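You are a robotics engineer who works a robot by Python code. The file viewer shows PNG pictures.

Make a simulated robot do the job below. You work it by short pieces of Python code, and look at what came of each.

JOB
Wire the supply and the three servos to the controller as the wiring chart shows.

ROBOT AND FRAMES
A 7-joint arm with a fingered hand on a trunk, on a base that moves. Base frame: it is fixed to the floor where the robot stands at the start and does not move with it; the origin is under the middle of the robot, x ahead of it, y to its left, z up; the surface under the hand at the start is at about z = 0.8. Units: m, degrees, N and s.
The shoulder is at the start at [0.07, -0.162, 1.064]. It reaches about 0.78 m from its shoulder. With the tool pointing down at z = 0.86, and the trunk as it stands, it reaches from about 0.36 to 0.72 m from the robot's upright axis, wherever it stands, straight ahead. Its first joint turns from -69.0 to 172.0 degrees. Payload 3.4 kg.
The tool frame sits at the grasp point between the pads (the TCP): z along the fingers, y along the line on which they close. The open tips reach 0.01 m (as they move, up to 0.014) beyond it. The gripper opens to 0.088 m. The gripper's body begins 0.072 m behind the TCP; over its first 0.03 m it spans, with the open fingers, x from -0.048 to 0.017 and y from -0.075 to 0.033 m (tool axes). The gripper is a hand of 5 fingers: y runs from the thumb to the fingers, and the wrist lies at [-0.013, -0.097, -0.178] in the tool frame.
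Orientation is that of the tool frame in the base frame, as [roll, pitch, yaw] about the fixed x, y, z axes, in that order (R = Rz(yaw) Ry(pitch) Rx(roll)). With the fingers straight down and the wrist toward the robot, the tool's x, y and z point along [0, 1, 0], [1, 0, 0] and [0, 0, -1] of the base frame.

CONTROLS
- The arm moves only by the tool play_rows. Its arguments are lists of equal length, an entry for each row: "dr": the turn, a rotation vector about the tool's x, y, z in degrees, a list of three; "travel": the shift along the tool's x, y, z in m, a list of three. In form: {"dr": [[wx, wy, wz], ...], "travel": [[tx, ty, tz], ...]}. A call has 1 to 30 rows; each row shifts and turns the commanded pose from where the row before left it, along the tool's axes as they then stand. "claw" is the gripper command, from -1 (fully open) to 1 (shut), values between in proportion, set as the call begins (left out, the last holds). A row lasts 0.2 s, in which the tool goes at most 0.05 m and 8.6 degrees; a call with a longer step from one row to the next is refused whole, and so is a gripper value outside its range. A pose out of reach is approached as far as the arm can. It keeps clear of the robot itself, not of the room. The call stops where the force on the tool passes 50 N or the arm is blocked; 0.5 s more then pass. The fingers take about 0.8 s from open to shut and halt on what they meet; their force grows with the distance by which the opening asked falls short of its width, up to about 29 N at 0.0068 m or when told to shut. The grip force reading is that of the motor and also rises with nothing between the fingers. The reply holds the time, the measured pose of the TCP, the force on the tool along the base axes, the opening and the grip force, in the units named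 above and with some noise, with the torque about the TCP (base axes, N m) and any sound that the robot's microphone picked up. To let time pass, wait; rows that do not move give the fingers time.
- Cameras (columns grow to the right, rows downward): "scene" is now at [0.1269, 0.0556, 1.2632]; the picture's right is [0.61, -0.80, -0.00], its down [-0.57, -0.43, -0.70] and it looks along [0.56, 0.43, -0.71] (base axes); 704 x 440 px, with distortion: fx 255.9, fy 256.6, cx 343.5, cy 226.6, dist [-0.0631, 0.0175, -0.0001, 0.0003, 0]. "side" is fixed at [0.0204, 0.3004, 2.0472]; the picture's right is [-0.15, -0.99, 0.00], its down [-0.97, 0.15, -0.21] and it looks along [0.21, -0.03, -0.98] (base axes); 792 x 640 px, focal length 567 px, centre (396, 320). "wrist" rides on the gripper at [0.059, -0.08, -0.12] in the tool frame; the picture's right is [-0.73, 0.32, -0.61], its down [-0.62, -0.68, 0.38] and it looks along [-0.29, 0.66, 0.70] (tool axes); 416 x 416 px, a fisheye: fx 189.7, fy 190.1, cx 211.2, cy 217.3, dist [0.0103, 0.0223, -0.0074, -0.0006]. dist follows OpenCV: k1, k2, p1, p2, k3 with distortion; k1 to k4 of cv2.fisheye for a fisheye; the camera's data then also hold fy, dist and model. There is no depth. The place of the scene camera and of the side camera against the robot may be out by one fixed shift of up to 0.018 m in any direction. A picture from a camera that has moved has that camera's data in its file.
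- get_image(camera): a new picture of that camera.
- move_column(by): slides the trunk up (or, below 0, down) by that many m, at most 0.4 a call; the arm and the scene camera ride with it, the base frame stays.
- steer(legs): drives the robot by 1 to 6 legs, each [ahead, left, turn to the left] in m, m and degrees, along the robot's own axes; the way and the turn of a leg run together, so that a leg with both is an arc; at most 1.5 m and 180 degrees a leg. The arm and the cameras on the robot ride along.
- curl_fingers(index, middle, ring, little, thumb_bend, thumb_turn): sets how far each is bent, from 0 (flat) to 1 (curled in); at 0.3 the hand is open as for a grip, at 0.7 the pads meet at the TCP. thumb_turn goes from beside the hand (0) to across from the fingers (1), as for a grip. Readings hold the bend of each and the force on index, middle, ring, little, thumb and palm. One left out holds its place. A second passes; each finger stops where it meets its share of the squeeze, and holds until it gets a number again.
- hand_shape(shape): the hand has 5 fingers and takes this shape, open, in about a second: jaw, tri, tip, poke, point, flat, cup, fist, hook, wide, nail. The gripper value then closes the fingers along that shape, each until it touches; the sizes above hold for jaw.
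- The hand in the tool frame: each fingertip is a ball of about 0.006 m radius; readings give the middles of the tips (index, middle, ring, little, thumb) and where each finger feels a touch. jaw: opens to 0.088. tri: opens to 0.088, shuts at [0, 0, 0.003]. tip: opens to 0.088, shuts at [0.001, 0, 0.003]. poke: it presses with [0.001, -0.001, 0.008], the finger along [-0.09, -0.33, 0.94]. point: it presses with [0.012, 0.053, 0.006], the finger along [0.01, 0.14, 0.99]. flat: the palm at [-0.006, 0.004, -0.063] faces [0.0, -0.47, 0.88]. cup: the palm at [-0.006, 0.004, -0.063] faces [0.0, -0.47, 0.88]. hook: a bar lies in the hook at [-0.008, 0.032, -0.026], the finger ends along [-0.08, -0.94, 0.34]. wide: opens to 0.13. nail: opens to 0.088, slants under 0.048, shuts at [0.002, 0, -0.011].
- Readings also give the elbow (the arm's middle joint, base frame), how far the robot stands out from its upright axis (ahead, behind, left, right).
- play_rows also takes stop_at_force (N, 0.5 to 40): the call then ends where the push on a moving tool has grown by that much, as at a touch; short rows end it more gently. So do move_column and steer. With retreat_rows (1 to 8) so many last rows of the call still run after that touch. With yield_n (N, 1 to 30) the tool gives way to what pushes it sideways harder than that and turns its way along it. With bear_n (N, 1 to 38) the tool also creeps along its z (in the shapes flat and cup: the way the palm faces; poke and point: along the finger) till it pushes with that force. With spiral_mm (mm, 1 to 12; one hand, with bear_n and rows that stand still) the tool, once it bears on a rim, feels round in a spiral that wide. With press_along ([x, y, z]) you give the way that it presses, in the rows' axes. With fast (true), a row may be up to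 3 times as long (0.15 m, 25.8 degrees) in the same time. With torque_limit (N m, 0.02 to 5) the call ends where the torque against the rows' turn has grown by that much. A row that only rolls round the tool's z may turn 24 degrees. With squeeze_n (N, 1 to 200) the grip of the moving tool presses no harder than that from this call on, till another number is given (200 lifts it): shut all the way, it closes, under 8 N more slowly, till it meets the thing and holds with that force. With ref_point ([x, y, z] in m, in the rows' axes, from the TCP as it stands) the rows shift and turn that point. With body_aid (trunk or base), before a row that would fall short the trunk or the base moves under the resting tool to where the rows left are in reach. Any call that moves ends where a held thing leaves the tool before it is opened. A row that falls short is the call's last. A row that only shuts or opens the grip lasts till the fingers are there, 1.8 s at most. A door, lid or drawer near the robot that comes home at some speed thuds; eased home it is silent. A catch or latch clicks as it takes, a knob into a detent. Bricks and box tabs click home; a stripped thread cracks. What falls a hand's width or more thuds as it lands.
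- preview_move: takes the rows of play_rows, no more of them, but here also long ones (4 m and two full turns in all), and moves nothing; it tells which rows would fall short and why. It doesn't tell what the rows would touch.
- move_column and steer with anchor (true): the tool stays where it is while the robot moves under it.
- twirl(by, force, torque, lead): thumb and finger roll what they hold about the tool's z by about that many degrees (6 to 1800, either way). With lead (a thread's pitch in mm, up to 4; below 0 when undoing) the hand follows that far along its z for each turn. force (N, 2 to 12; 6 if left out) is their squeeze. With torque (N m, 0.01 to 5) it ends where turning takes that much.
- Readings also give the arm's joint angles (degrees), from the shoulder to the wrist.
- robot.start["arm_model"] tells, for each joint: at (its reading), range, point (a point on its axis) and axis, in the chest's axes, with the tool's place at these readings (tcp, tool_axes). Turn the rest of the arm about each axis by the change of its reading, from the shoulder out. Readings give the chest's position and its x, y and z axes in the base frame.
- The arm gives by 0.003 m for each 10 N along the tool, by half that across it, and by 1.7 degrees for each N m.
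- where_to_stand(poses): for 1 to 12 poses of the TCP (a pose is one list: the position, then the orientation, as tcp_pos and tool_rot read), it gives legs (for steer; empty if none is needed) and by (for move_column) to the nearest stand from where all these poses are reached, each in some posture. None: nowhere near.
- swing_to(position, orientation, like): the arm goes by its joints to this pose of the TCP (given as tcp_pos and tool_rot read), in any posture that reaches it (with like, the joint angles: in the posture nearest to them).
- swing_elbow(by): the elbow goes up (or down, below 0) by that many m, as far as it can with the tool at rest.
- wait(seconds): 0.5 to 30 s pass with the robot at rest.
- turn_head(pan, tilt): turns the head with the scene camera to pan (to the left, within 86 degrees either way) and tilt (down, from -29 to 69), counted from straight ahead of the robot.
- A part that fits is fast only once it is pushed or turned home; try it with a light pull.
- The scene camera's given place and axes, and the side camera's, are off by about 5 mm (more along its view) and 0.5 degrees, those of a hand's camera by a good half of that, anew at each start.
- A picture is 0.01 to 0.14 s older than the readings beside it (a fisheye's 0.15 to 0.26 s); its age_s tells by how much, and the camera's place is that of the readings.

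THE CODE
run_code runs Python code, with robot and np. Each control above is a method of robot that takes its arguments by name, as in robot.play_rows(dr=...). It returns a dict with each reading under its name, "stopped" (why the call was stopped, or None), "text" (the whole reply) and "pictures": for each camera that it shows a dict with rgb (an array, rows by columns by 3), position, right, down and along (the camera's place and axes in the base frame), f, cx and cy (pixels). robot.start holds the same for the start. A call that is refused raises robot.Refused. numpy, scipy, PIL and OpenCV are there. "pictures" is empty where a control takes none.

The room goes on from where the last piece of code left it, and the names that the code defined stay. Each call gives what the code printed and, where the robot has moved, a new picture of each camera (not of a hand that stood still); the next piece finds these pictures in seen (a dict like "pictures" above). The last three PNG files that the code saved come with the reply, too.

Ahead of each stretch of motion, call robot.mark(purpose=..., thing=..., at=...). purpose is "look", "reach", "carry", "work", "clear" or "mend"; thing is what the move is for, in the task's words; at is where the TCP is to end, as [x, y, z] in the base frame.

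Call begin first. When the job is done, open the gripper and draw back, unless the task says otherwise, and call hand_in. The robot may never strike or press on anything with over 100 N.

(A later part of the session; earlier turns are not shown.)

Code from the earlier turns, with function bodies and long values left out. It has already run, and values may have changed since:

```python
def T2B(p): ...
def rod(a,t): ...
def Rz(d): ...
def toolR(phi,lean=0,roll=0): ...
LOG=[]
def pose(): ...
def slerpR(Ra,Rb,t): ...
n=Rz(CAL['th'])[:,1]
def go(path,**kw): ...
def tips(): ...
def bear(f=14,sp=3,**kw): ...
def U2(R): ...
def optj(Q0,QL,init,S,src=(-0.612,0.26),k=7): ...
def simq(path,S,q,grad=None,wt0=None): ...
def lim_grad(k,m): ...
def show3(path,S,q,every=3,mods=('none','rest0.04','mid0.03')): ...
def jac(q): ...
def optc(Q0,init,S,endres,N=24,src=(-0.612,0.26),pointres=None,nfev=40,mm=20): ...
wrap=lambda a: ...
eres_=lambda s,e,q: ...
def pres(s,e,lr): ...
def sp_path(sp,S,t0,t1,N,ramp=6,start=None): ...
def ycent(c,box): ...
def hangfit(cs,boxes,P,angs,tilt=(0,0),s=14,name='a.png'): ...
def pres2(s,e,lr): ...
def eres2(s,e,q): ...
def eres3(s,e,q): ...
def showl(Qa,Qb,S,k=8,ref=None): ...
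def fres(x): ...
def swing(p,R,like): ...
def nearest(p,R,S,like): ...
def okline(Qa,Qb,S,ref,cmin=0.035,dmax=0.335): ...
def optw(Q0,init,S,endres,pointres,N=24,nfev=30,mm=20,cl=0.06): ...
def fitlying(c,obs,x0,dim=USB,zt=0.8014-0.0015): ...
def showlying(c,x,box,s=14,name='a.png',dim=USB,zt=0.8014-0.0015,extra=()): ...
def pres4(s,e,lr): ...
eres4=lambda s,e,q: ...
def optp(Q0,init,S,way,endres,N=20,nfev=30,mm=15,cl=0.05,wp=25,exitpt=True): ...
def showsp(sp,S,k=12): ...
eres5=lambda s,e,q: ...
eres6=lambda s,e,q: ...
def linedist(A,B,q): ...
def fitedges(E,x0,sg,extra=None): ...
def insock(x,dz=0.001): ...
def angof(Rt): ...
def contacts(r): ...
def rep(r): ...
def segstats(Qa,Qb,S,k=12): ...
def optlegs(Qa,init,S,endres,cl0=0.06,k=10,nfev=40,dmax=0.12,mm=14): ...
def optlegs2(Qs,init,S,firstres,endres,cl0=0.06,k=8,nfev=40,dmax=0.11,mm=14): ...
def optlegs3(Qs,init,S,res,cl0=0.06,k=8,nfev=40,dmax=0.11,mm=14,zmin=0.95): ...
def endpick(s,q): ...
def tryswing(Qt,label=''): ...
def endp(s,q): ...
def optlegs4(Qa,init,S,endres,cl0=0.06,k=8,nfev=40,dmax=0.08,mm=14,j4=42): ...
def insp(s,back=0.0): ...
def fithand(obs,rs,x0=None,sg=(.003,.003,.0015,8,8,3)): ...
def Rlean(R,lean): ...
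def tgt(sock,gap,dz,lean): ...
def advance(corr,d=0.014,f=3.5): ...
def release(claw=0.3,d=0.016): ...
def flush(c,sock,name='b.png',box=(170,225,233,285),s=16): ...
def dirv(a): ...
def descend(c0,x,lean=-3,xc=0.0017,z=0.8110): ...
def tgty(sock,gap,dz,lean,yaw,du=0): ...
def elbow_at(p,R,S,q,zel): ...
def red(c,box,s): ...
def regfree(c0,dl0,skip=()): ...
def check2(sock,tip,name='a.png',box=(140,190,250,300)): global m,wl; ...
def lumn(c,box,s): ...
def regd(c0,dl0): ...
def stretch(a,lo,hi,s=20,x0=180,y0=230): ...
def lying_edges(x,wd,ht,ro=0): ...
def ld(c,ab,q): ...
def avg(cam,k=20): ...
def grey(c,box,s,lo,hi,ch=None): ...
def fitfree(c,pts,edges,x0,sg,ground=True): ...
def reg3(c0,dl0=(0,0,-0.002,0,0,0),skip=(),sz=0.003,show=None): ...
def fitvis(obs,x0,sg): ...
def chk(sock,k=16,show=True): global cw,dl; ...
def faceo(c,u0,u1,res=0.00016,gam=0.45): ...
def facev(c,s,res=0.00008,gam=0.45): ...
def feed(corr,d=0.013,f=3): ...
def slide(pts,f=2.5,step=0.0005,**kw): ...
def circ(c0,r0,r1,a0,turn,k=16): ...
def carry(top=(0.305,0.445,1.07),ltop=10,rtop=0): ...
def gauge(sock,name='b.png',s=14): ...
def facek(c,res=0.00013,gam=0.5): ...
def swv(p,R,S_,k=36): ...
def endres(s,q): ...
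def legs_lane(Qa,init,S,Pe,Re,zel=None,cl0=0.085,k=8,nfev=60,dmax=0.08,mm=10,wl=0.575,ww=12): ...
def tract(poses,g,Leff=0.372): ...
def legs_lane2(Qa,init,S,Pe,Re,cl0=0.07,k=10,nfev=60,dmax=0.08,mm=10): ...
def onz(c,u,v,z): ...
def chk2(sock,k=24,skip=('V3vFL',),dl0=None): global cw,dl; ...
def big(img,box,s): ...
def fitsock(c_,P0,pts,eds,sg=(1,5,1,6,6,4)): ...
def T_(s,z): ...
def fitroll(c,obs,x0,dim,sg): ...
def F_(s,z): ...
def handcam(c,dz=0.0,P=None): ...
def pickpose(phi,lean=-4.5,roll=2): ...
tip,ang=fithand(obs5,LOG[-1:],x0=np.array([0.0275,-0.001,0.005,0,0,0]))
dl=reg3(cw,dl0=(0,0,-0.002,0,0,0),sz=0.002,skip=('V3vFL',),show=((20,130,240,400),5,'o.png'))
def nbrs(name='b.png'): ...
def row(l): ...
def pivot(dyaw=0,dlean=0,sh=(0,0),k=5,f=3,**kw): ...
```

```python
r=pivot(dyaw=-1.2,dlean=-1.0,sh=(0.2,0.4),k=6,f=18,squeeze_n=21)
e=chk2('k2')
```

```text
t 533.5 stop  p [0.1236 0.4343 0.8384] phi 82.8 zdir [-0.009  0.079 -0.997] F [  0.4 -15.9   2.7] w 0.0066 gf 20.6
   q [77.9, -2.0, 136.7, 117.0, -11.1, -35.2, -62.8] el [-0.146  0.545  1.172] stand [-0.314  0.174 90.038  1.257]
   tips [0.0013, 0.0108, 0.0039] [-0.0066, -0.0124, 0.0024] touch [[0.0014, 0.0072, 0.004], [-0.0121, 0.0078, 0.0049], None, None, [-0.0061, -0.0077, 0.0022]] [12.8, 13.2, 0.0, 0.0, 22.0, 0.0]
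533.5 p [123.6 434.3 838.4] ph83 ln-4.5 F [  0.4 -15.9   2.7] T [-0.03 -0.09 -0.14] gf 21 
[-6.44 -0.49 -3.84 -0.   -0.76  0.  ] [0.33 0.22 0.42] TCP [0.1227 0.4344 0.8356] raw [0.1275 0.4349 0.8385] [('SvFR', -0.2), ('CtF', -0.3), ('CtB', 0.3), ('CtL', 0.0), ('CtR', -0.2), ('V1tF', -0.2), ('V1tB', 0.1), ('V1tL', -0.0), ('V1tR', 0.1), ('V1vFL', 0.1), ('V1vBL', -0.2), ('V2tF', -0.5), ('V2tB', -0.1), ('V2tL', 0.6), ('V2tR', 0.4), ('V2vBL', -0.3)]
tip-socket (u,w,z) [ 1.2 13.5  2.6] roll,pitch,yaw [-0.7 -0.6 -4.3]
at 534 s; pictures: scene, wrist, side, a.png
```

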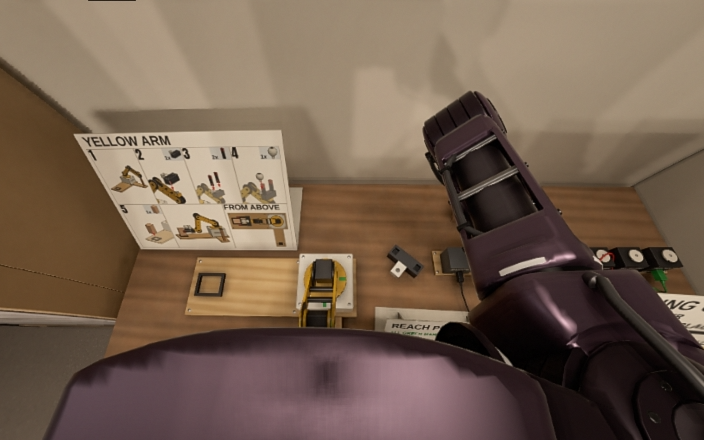

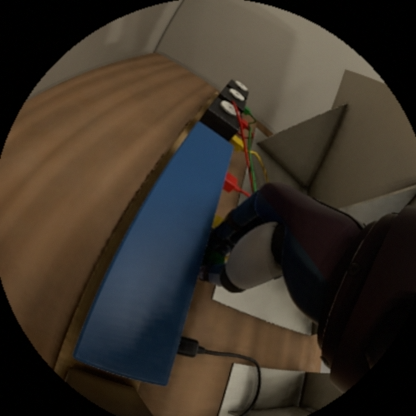

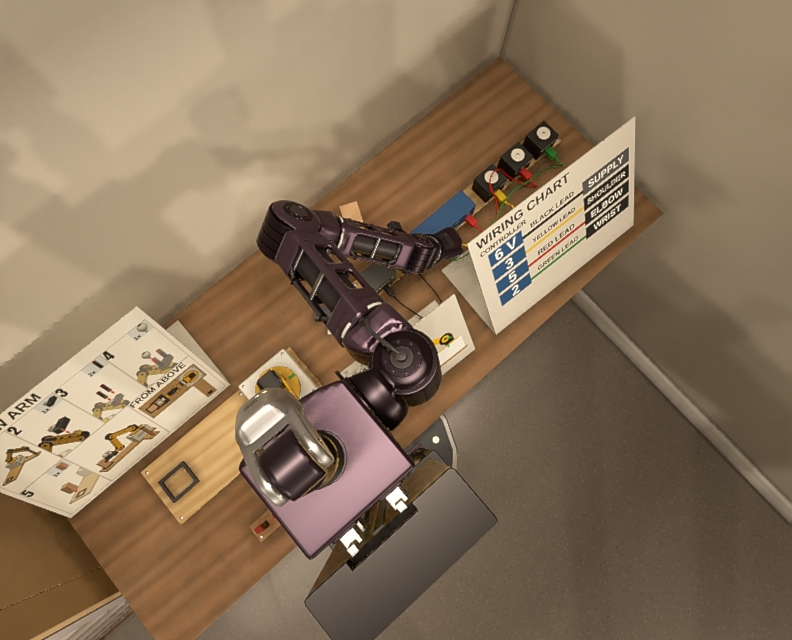

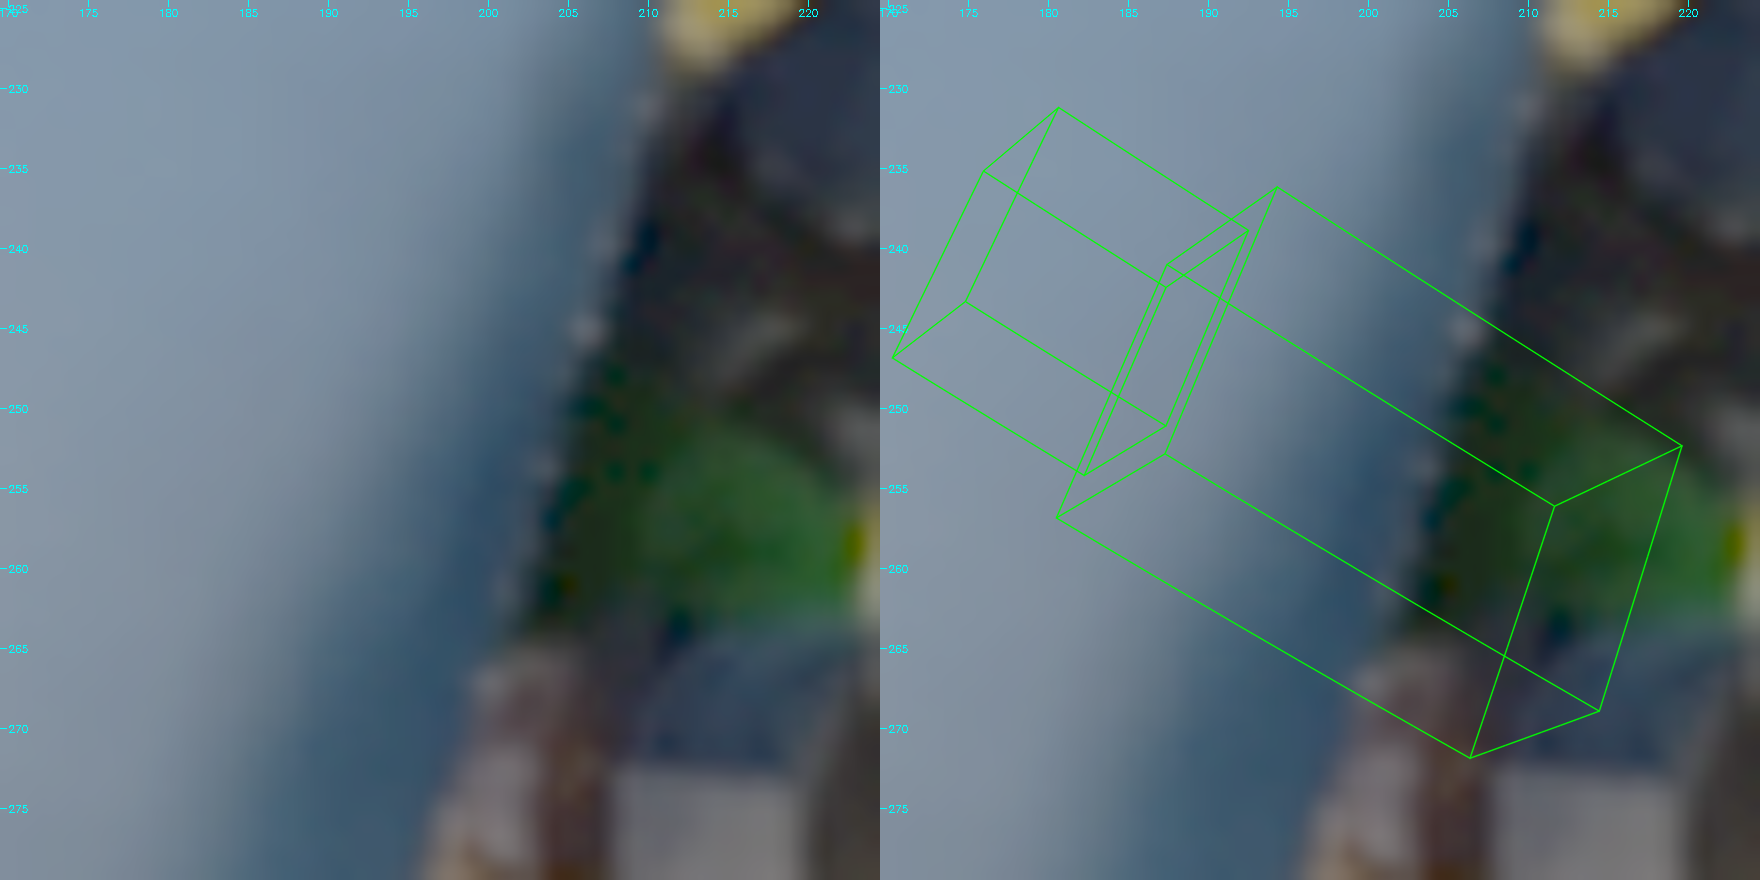

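```python
def pivot(dyaw=0,dlean=0,droll=0,sh=(0,0),k=5,f=3,hold=1,tp=None,**kw):
    p,R=pose(); c=p+R@(tip if tp is None else tp); path=[(p,R)]
    for i in range(1,k+1):
        a=i/k; Q=Rz(dyaw*a)@rod(np.array([1.,0,0]),np.radians(-dlean*a))@rod(n,np.radians(droll*a))
        path.append((c+Q@(p-c)+np.array([sh[0],0,sh[1]])*1e-3*a,Q@R))
    path+= [path[-1]]*hold
    r=go(path,bear_n=f,press_along=(R.T@n).round(4).tolist(),**kw); tips(); print(row(LOG[-1])); return r
r=pivot(dyaw=-1.5,dlean=-1.0,droll=-2.5,sh=(0,0.5),k=5,f=20,hold=2,tp=np.array([0.012,-0.0005,0.005]),squeeze_n=27)
e=chk2('k2')
```

```text
t 535.1 stop  p [0.1235 0.4318 0.8381] phi 81.2 zdir [ 0.033  0.09  -0.995] F [  0.7 -20.2  -0.9] w 0.0044 gf 27.2
   q [76.4, -4.2, 136.5, 117.4, -7.1, -34.2, -61.6] el [-0.157  0.543  1.165] stand [-0.312  0.172 90.05   1.258]
   tips [0.0073, 0.01, 0.0046] [-0.0038, -0.0112, 0.0014] touch [[0.0068, 0.0069, 0.0034], [-0.0085, 0.0079, 0.0041], None, None, [-0.0041, -0.0078, 0.0021]] [15.8, 24.8, 0.1, 0.1, 27.0, 0.1]
535.1 p [123.5 431.8 838.1] ph81 ln-5.2 F [  0.7 -20.2  -0.9] T [-0.01 -0.08 -0.35] gf 27 
[-4.44  0.3  -1.18  0.01 -0.34  0.03] [0.3  0.21 0.36] TCP [0.1221 0.4322 0.8365] raw [0.1258 0.4319 0.8373] [('SvFR', 0.1), ('SbR', -1.0), ('CtF', -0.6), ('CtB', 0.4), ('CtL', 0.6), ('CtR', -0.3), ('V1tF', -0.1), ('V1tB', 0.2), ('V1tL', 0.3), ('V1tR', -0.1), ('V1vFL', 0.0), ('V1vBL', 0.2), ('V2tF', -0.0), ('V2tB', 0.0), ('V2tL', 0.4), ('V2tR', 0.7)]
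tip-socket (u,w,z) [ 1.6 11.3  4. ] roll,pitch,yaw [-2.6 -1.5 -6. ]
at 535 s; pictures: scene, wrist, side, a.png
```

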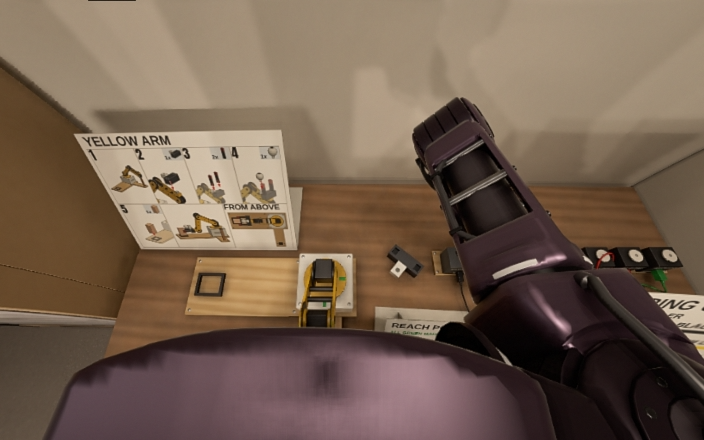

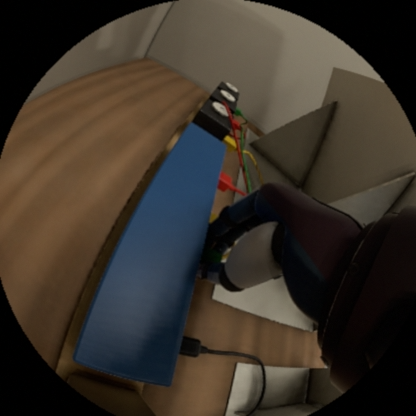

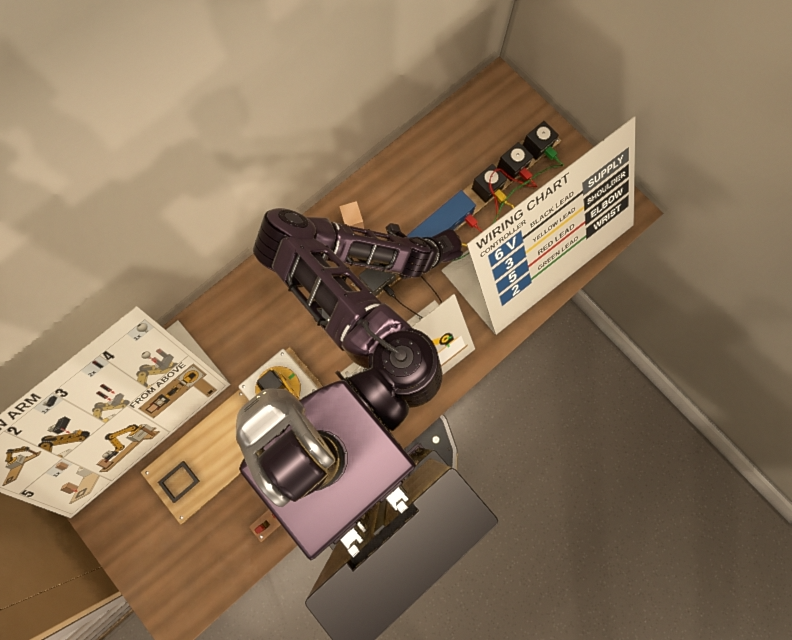

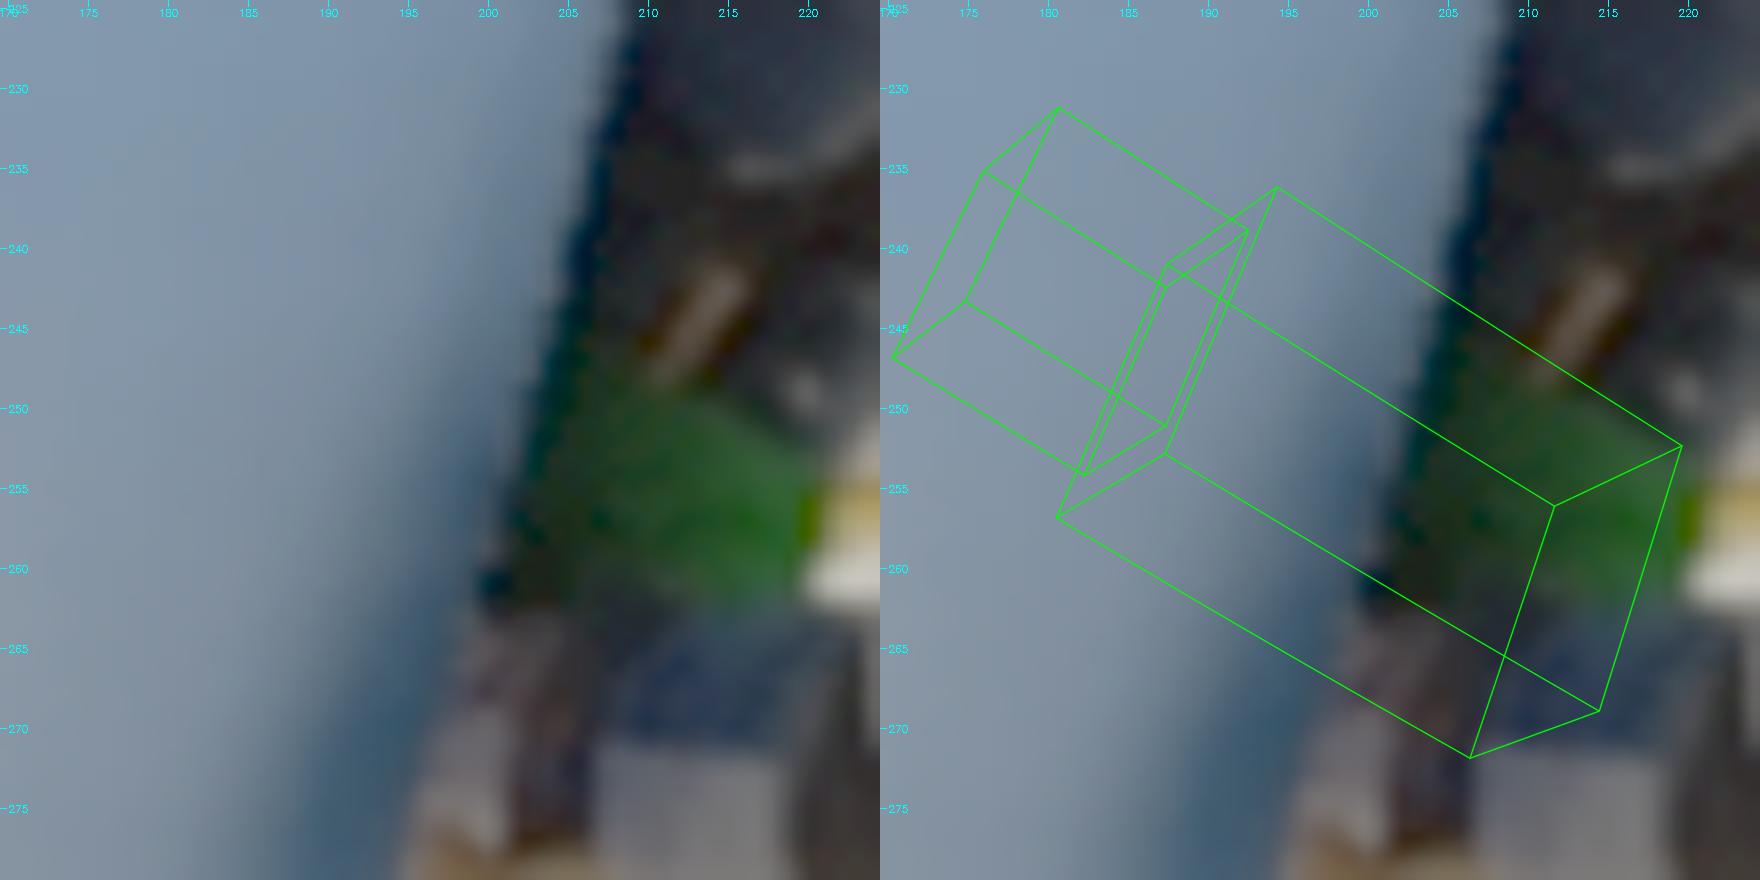

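```python
robot.mark(purpose='mend',thing='green plug (regrip in port 2)',at=T2B(np.array([0.123,0.424,0.836])).tolist())
r=bear(2,0,squeeze_n=10); print(row(LOG[-1]))
p,R=pose(); R2=toolR(87,-5,0.5)
p2=p-n*0.003+np.array([0.0005,0,-0.0012])
path=[(p,R),(p,R)]+[(p+(p2-p)*a,slerpR(R,R2,a)) for a in (0.3,0.7,1.0)]
r=go(path,claw=0.5); tips(); print(row(LOG[-1]))
cw=avg('wrist',24); dl=reg3(cw,dl0=tuple(dl),sz=0.002,skip=('V3vFL',)); gauge('k2'); nbrs('c.png')
```

```text
t 536.7 stop  p [0.1231 0.4294 0.8387] phi 81.6 zdir [ 0.034  0.101 -0.994] F [ 1.  -3.5  3.1] w 0.0049 gf 9.9
   q [75.4, -4.3, 136.2, 118.3, -6.4, -36.6, -61.5] el [-0.155  0.54   1.159] stand [-0.313  0.178 90.063  1.259]
    None [] ['mean force: [-6.09, -5.11, 2.55]'] [-0.4 -2.5  0.6] [-0.04, -0.01, -0.06]
   tips [0.0081, 0.0104, 0.0048] [-0.0039, -0.012, 0.0032] touch [[0.0093, 0.007, 0.0052], [-0.0086, 0.0084, 0.0042], None, None, [-0.0023, -0.0094, 0.0035]] [7.0, 9.8, 0.0, 0.0, 12.7, 0.1]
536.7 p [123.1 429.4 838.7] ph82 ln-5.8 F [ 1.  -3.5  3.1] T [-0.01 -0.04 -0.06] gf 10 
t 538.6 stop  p [0.1215 0.4252 0.8369] phi 86.9 zdir [-0.004  0.086 -0.996] F [-3.  -7.3  3.5] w 0.0233 gf 0.0
   q [75.6, -1.6, 137.0, 119.0, -6.9, -41.8, -68.2] el [-0.147  0.541  1.161] stand [-0.315  0.176 90.05   1.257]
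   tips [0.0071, 0.0165, 0.0037] [-0.0002, -0.0172, 0.0021] touch [[0.0082, 0.0274, -0.0033], [-0.0006, 0.0291, -0.0043], None, None, None] [2.5, 0.6, 0.1, 0.0, 0.0, 0.0]
538.6 p [121.5 425.2 836.9] ph87 ln-4.9 F [-3.  -7.3  3.5] T [ 0.02 -0.11 -0.19] gf 0 
[-2.59  0.08 -0.76 -0.02 -0.19 -0.31] [0.27 0.22 0.35] TCP [0.1213 0.4262 0.8357] raw [0.1238 0.4266 0.8362] [('SvFR', 0.2), ('SbR', -0.8), ('CtF', -0.7), ('CtB', 0.2), ('CtL', 0.3), ('CtR', -0.3), ('V1tF', 0.2), ('V1tB', -0.0), ('V1tL', 0.3), ('V1tR', 0.2), ('V1vFL', -0.4), ('V1vBL', 0.3), ('V2tF', 0.1), ('V2tB', 0.2), ('V2tL', 0.5)]
at 539 s; pictures: scene, wrist, side, b.png, c.png
```

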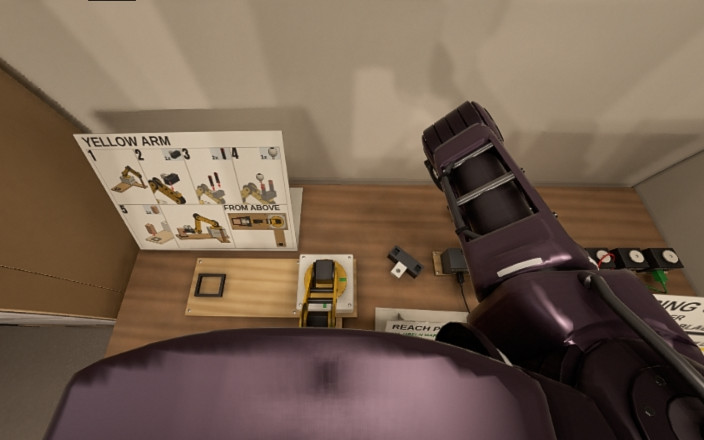

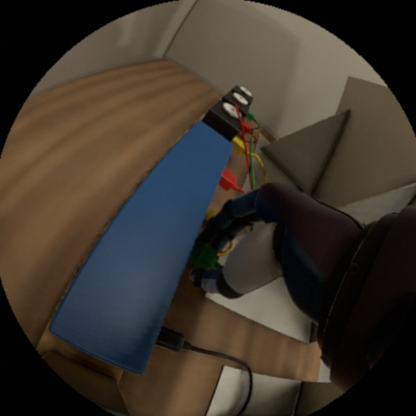

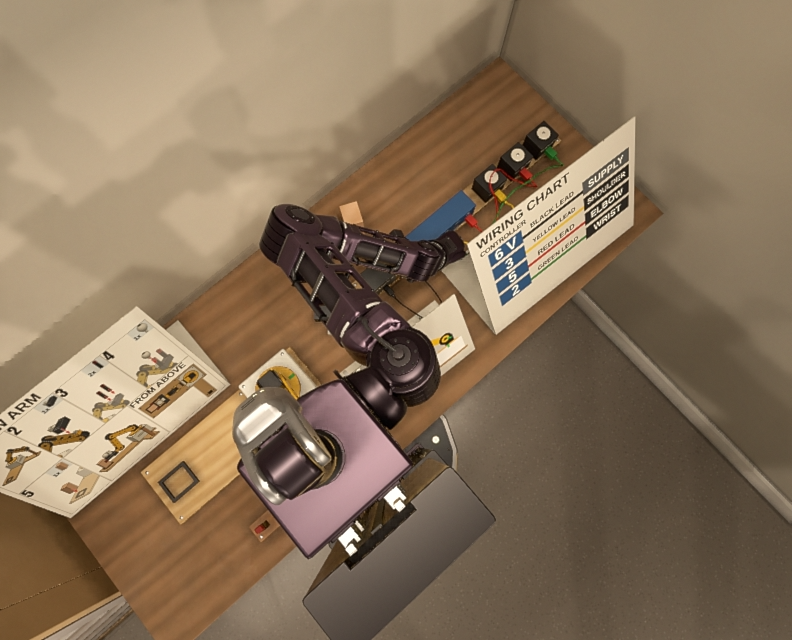

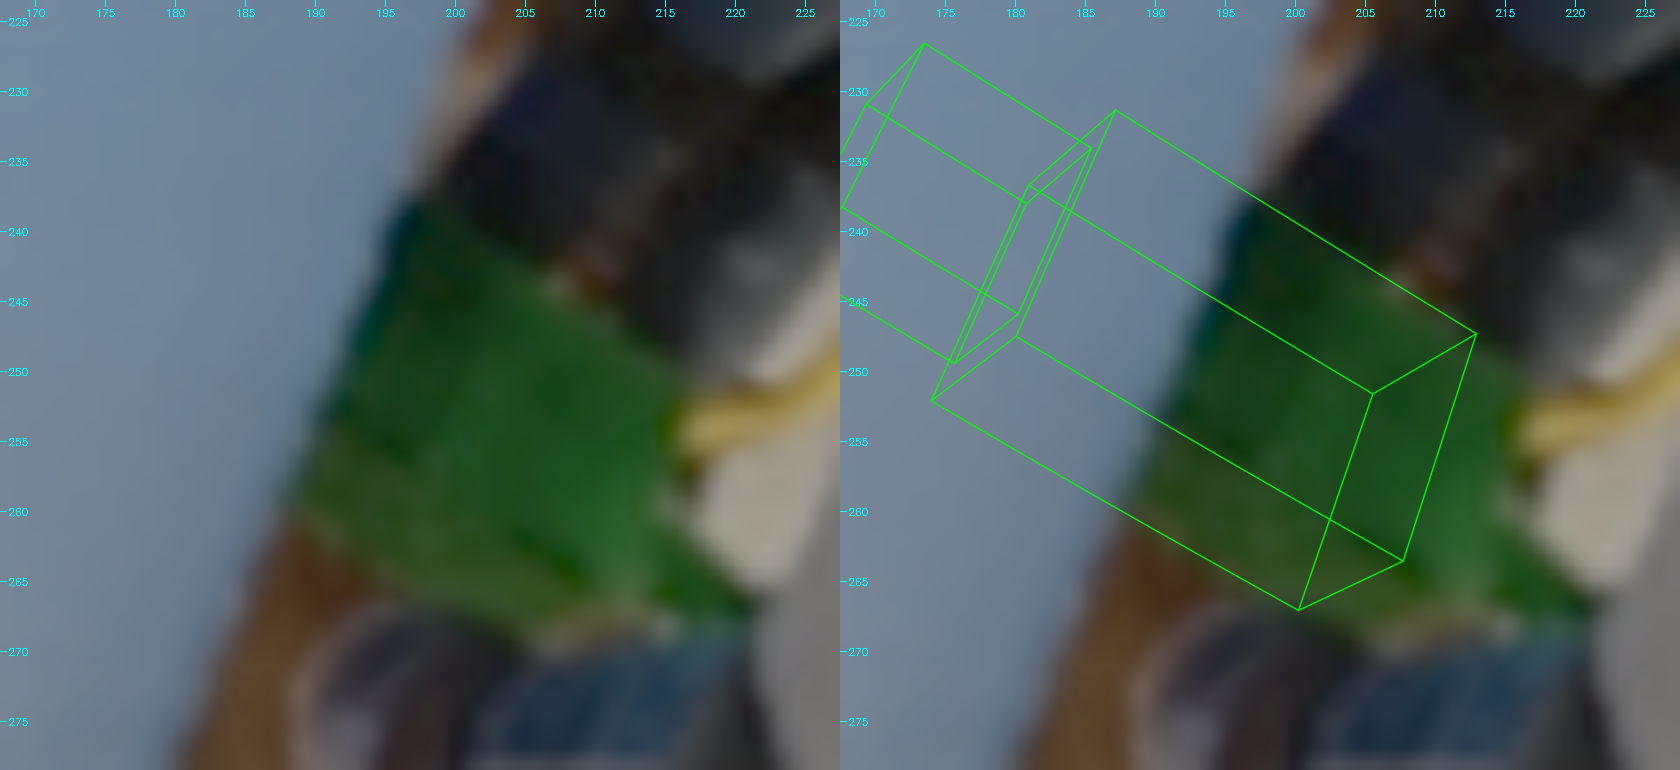

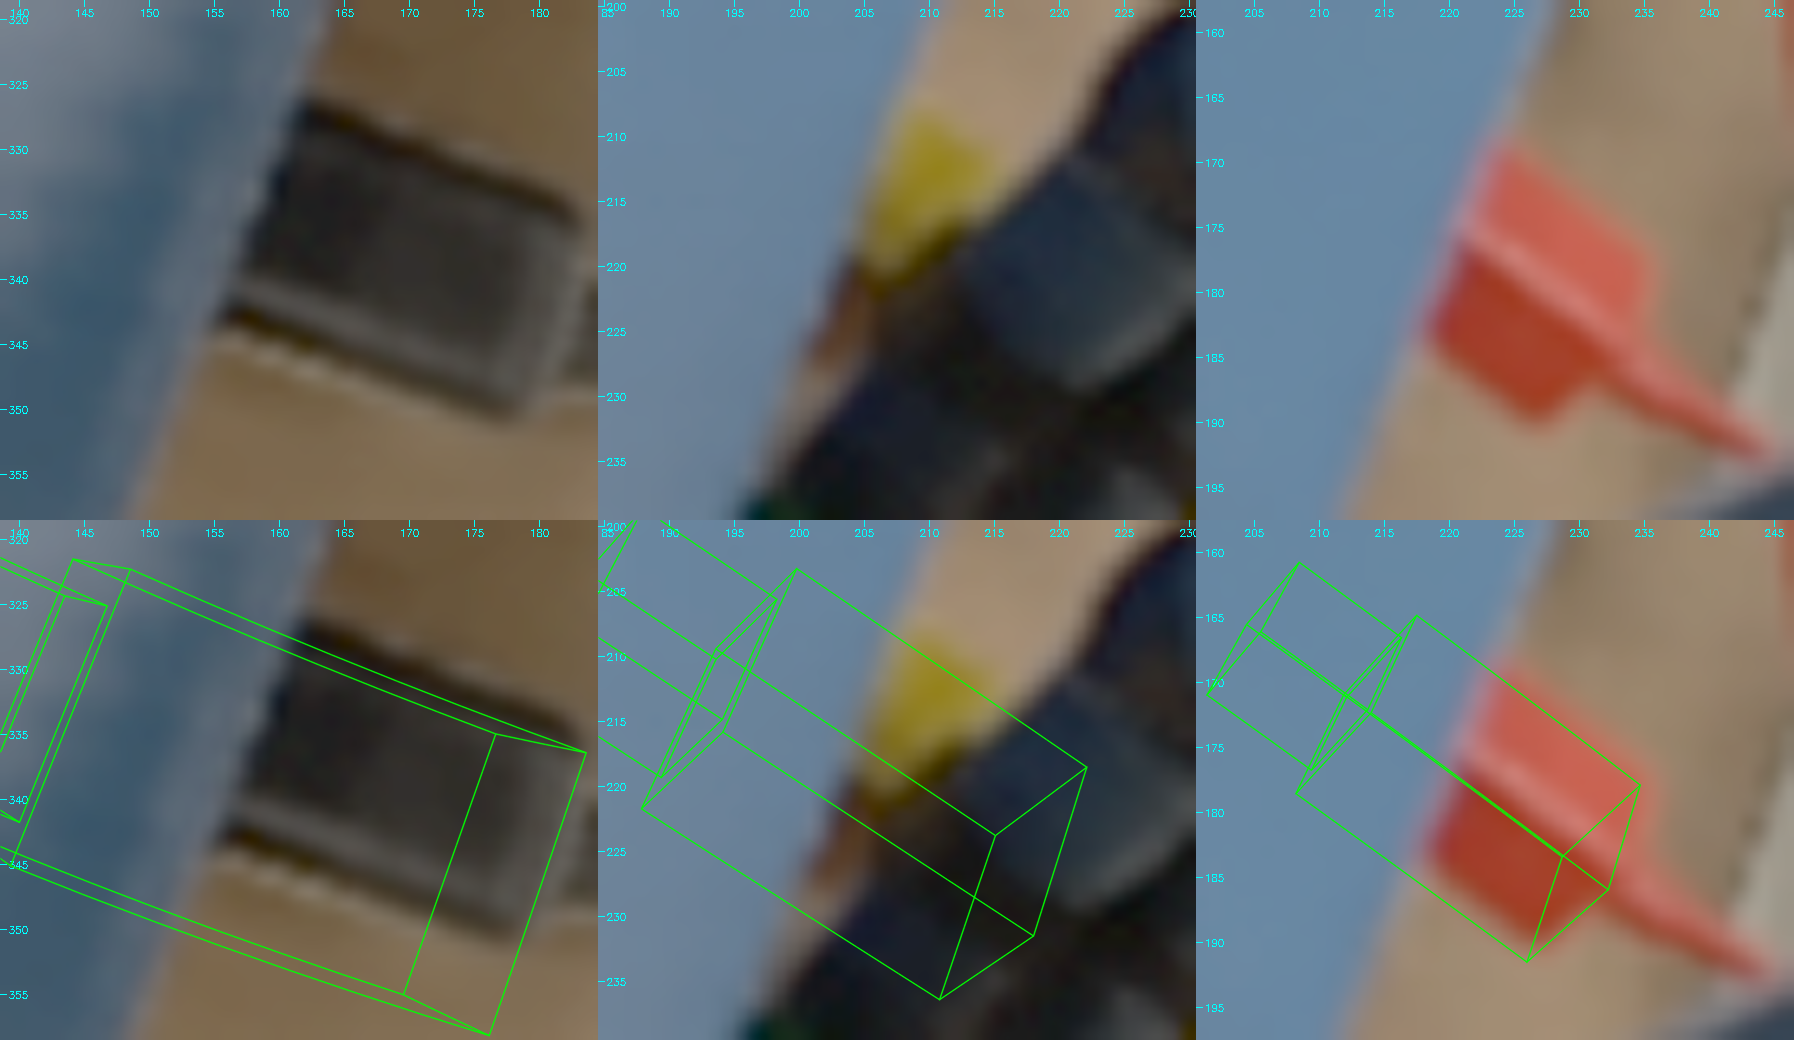

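```python
p,R=pose(); R2=toolR(85,-5,-5.5)
p2=p+np.array([0.0003,0.0,0.0033])
path=[(p,R)]+[(p+(p2-p)*a,slerpR(R,R2,a)) for a in (0.35,0.75,1.0)]
r=go(path); tips(); print(row(LOG[-1]))
cw=avg('wrist',24); dl=reg3(cw,dl0=tuple(dl),sz=0.002,skip=('V3vFL','SbR')); gauge('k2')
```

```text
t 539.8 stop  p [0.1227 0.4264 0.8376] phi 85.6 zdir [ 0.098  0.086 -0.991] F [-2.5 -2.8  0.7] w 0.0234 gf 0.0
   q [75.1, -4.9, 138.3, 119.6, 4.3, -38.2, -73.0] el [-0.161  0.541  1.157] stand [-0.314  0.177 90.063  1.257]
   tips [0.0075, 0.0183, 0.003] [-0.0002, -0.0172, 0.0021] touch [[0.008, 0.0265, 0.0009], [-0.0025, 0.0275, 0.001], None, None, None] [0.5, 2.2, 0.0, 0.0, 0.0, 0.0]
539.8 p [122.7 426.4 837.6] ph86 ln-5.0 F [-2.5 -2.8  0.7] T [-0.01 -0.04 -0.04] gf 0 
[-4.06  0.47 -5.24  0.03 -0.56 -0.03] [0.22 0.2  0.39] TCP [0.1217 0.428  0.8359] raw [0.1247 0.4275 0.8403] [('SvFR', -0.2), ('CtF', -0.2), ('CtB', 0.2), ('CtL', 0.1), ('CtR', -0.3), ('V1tF', -0.2), ('V1tB', -0.1), ('V1tL', 0.1), ('V1vFL', -0.4), ('V1vBL', 0.1), ('V2tF', 0.1), ('V2tB', 0.1), ('V2tL', 0.3), ('V2tR', 0.4)]
at 540 s; pictures: scene, wrist, side, b.png
```

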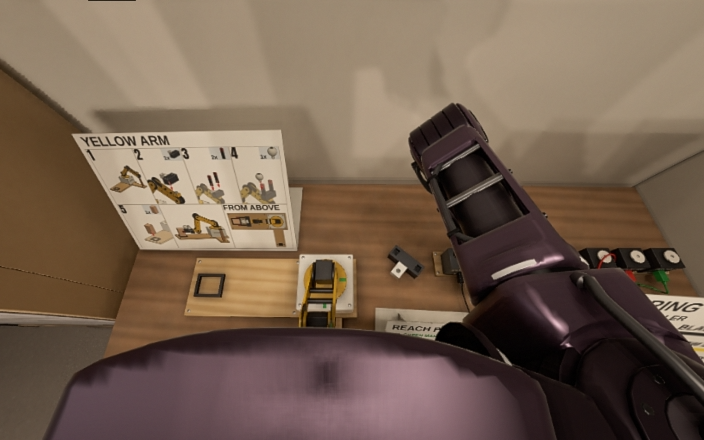

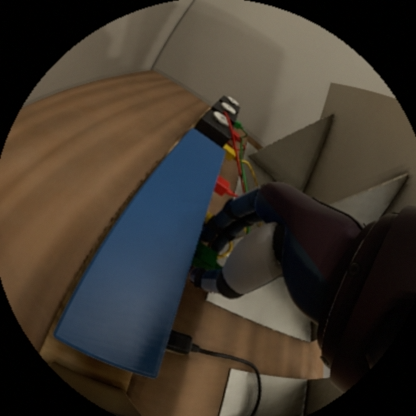

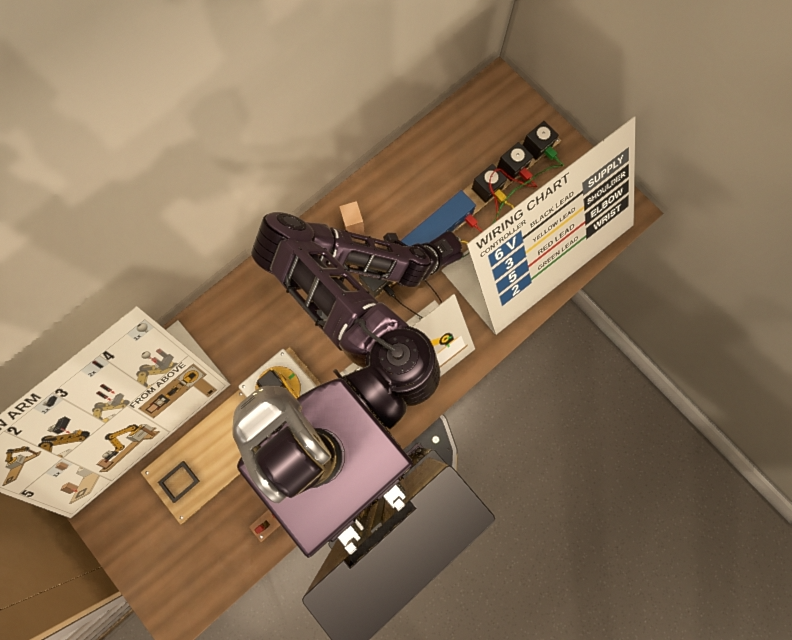

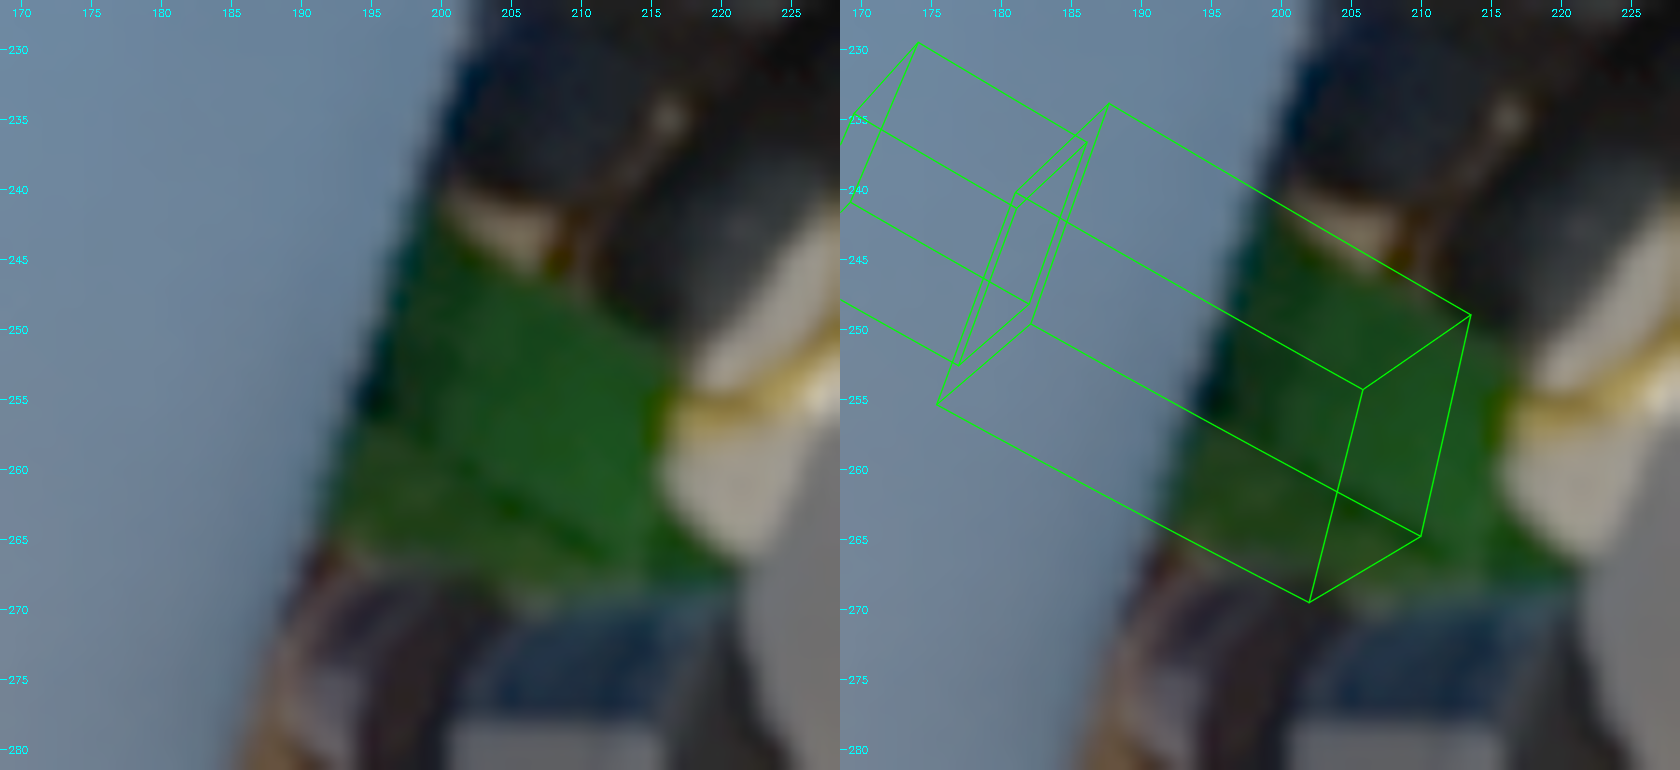

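```python
p,R=pose()
r=go([(p,R)]+[(p+np.array([0.0006,0,0]),R)]*4,claw=1,squeeze_n=14); tips(); print(row(LOG[-1]))
cw=avg('wrist',16); dl=reg3(cw,dl0=tuple(dl),sz=0.002,skip=('V3vFL','SbR')); gauge('k2')
```

```text
t 541.5 stop  p [0.1246 0.4272 0.8382] phi 85.8 zdir [ 0.097  0.087 -0.991] F [ 0.3 -0.1  1. ] w 0.0118 gf 13.6
   q [75.7, -3.9, 139.2, 119.2, 5.4, -38.2, -75.4] el [-0.157  0.54   1.16 ] stand [-0.313  0.177 90.058  1.257]
   tips [0.0061, 0.0095, 0.0029] [0.0001, -0.0139, 0.0025] touch [[0.0059, 0.0056, 0.0029], [-0.0083, 0.0063, 0.0031], None, None, [-0.0007, -0.0098, 0.0033]] [6.4, 6.6, 0.0, 0.0, 13.0, 0.1]
541.5 p [124.6 427.2 838.2] ph86 ln-5.0 F [ 0.3 -0.1  1. ] T [0.   0.02 0.  ] gf 14 
[-4.83  0.79 -4.37  0.02 -0.6   0.04] [0.22 0.2  0.37] TCP [0.1232 0.4295 0.8362] raw [0.1268 0.4286 0.8397] [('SvFR', -0.1), ('CtF', -0.2), ('CtB', 0.2), ('CtL', 0.0), ('CtR', -0.3), ('V1tF', -0.1), ('V1tB', -0.1), ('V1tL', 0.1), ('V1vFL', -0.3), ('V1vBL', 0.1), ('V2tF', -0.1), ('V2tB', 0.1), ('V2tL', 0.5), ('V2tR', 0.3)]
at 542 s; pictures: scene, wrist, side, b.png
```

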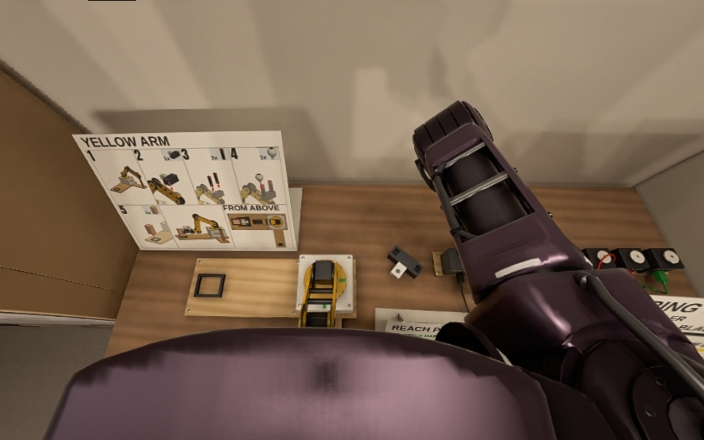

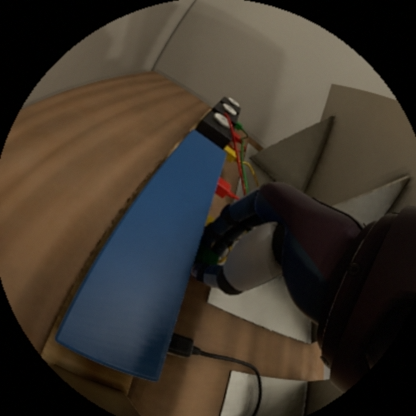

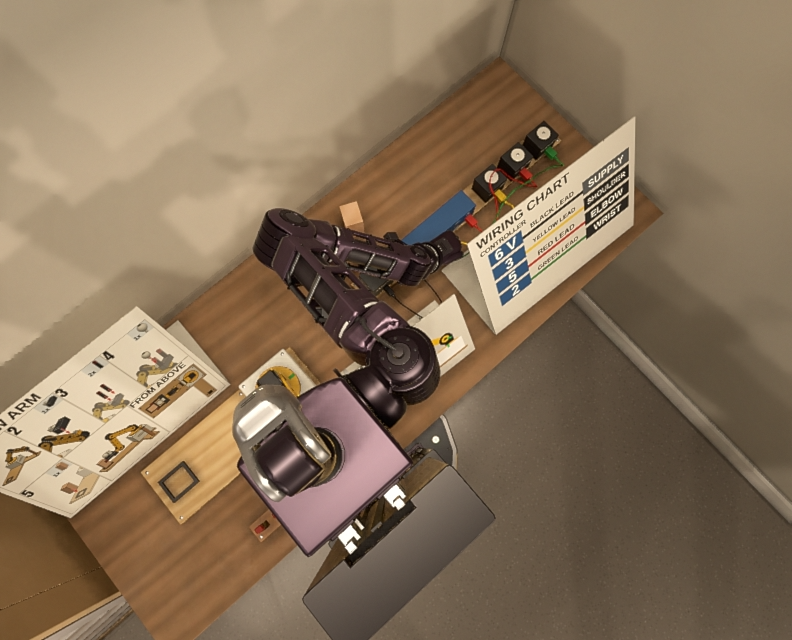

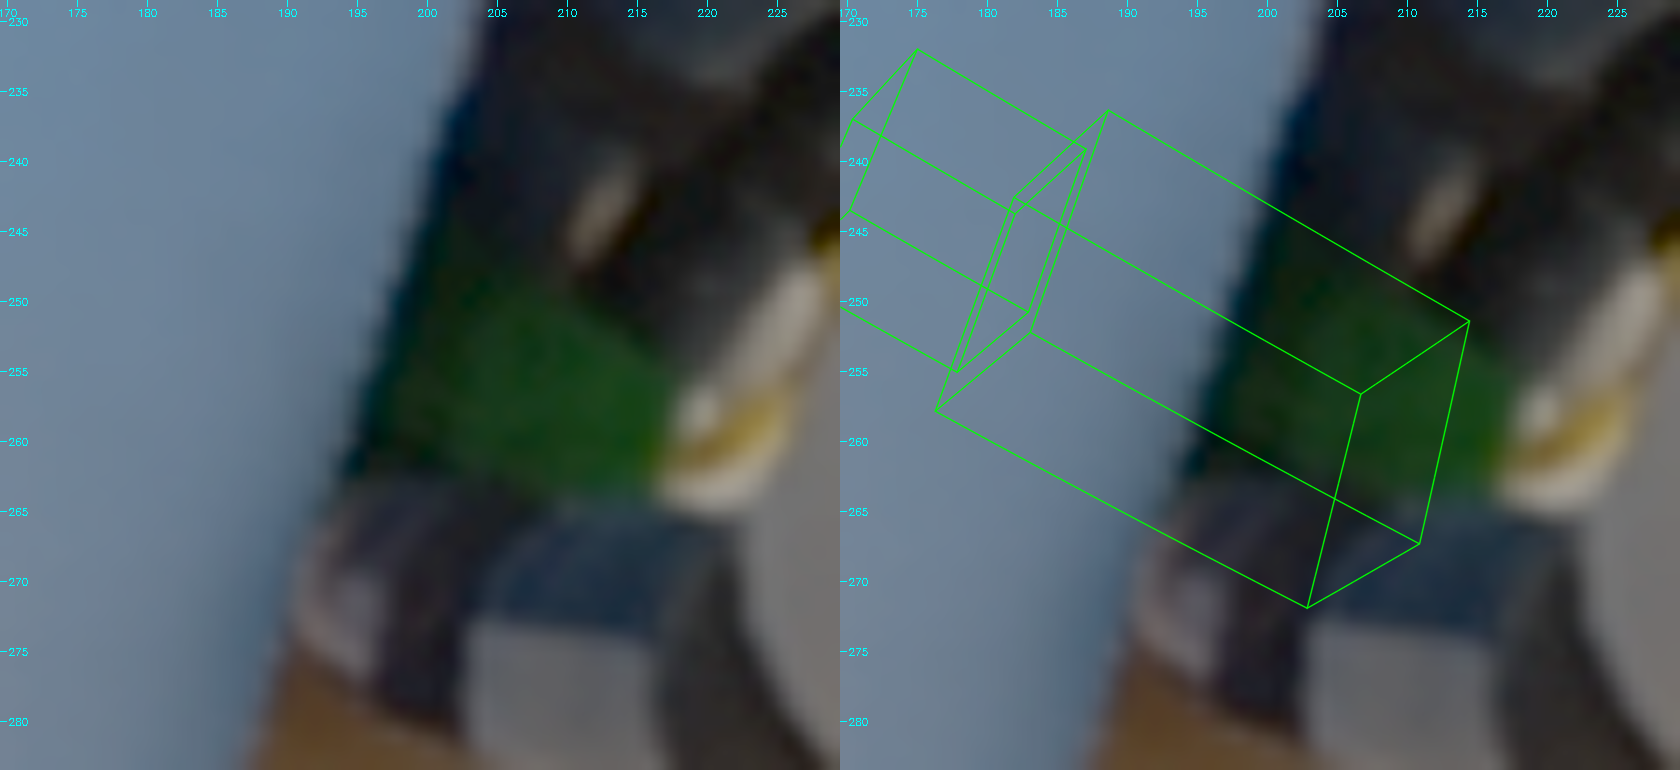

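```python
robot.mark(purpose='work',thing='green plug into controller port 2',at=T2B(np.array([0.124,0.437,0.837])).tolist())
r=pivot(dlean=-1.0,k=5,f=18,hold=3,tp=np.array([0.0,-0.002,0.003]),squeeze_n=22)
cw=avg('wrist',16); dl=reg3(cw,dl0=tuple(dl),sz=0.002,skip=('V3vFL','SbR')); gauge('k2')
```

```text
t 543.4 stop  p [0.1251 0.4372 0.84  ] phi 85.5 zdir [ 0.11   0.089 -0.99 ] F [  2.5 -14.5   1.2] w 0.0077 gf 22.2
   q [76.4, -5.1, 138.6, 117.6, 5.8, -35.0, -75.1] el [-0.161  0.544  1.163] stand [-0.313  0.173 90.03   1.257]
    ['heard: snap']
   tips [0.0075, 0.0086, 0.0043] [-0.0049, -0.0126, 0.0021] touch [[0.0077, 0.0064, 0.0037], [-0.0131, 0.0069, 0.0036], None, None, [-0.0049, -0.0096, 0.0015]] [18.2, 12.2, 0.0, 0.0, 21.5, 0.0]
543.4 p [125.1 437.2 840. ] ph86 ln-5.1 F [  2.5 -14.5   1.2] T [ 0.02  0.01 -0.1 ] gf 22 heard: snap
[-4.22  0.9  -2.94  0.05 -0.44  0.14] [0.24 0.22 0.38] TCP [0.1241 0.4381 0.8379] raw [0.1273 0.4368 0.8403] [('SvFR', -0.4), ('CtF', -0.2), ('CtB', 0.4), ('CtL', 0.2), ('CtR', -0.4), ('V1tF', -0.3), ('V1tB', 0.1), ('V1tL', 0.2), ('V1vFL', 0.1), ('V1vBL', 0.0), ('V2tF', -0.0), ('V2tB', -0.1), ('V2tL', 0.4), ('V2tR', 0.4), ('V2vBL', -0.1)]
at 543 s; pictures: scene, wrist, side, b.png
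```

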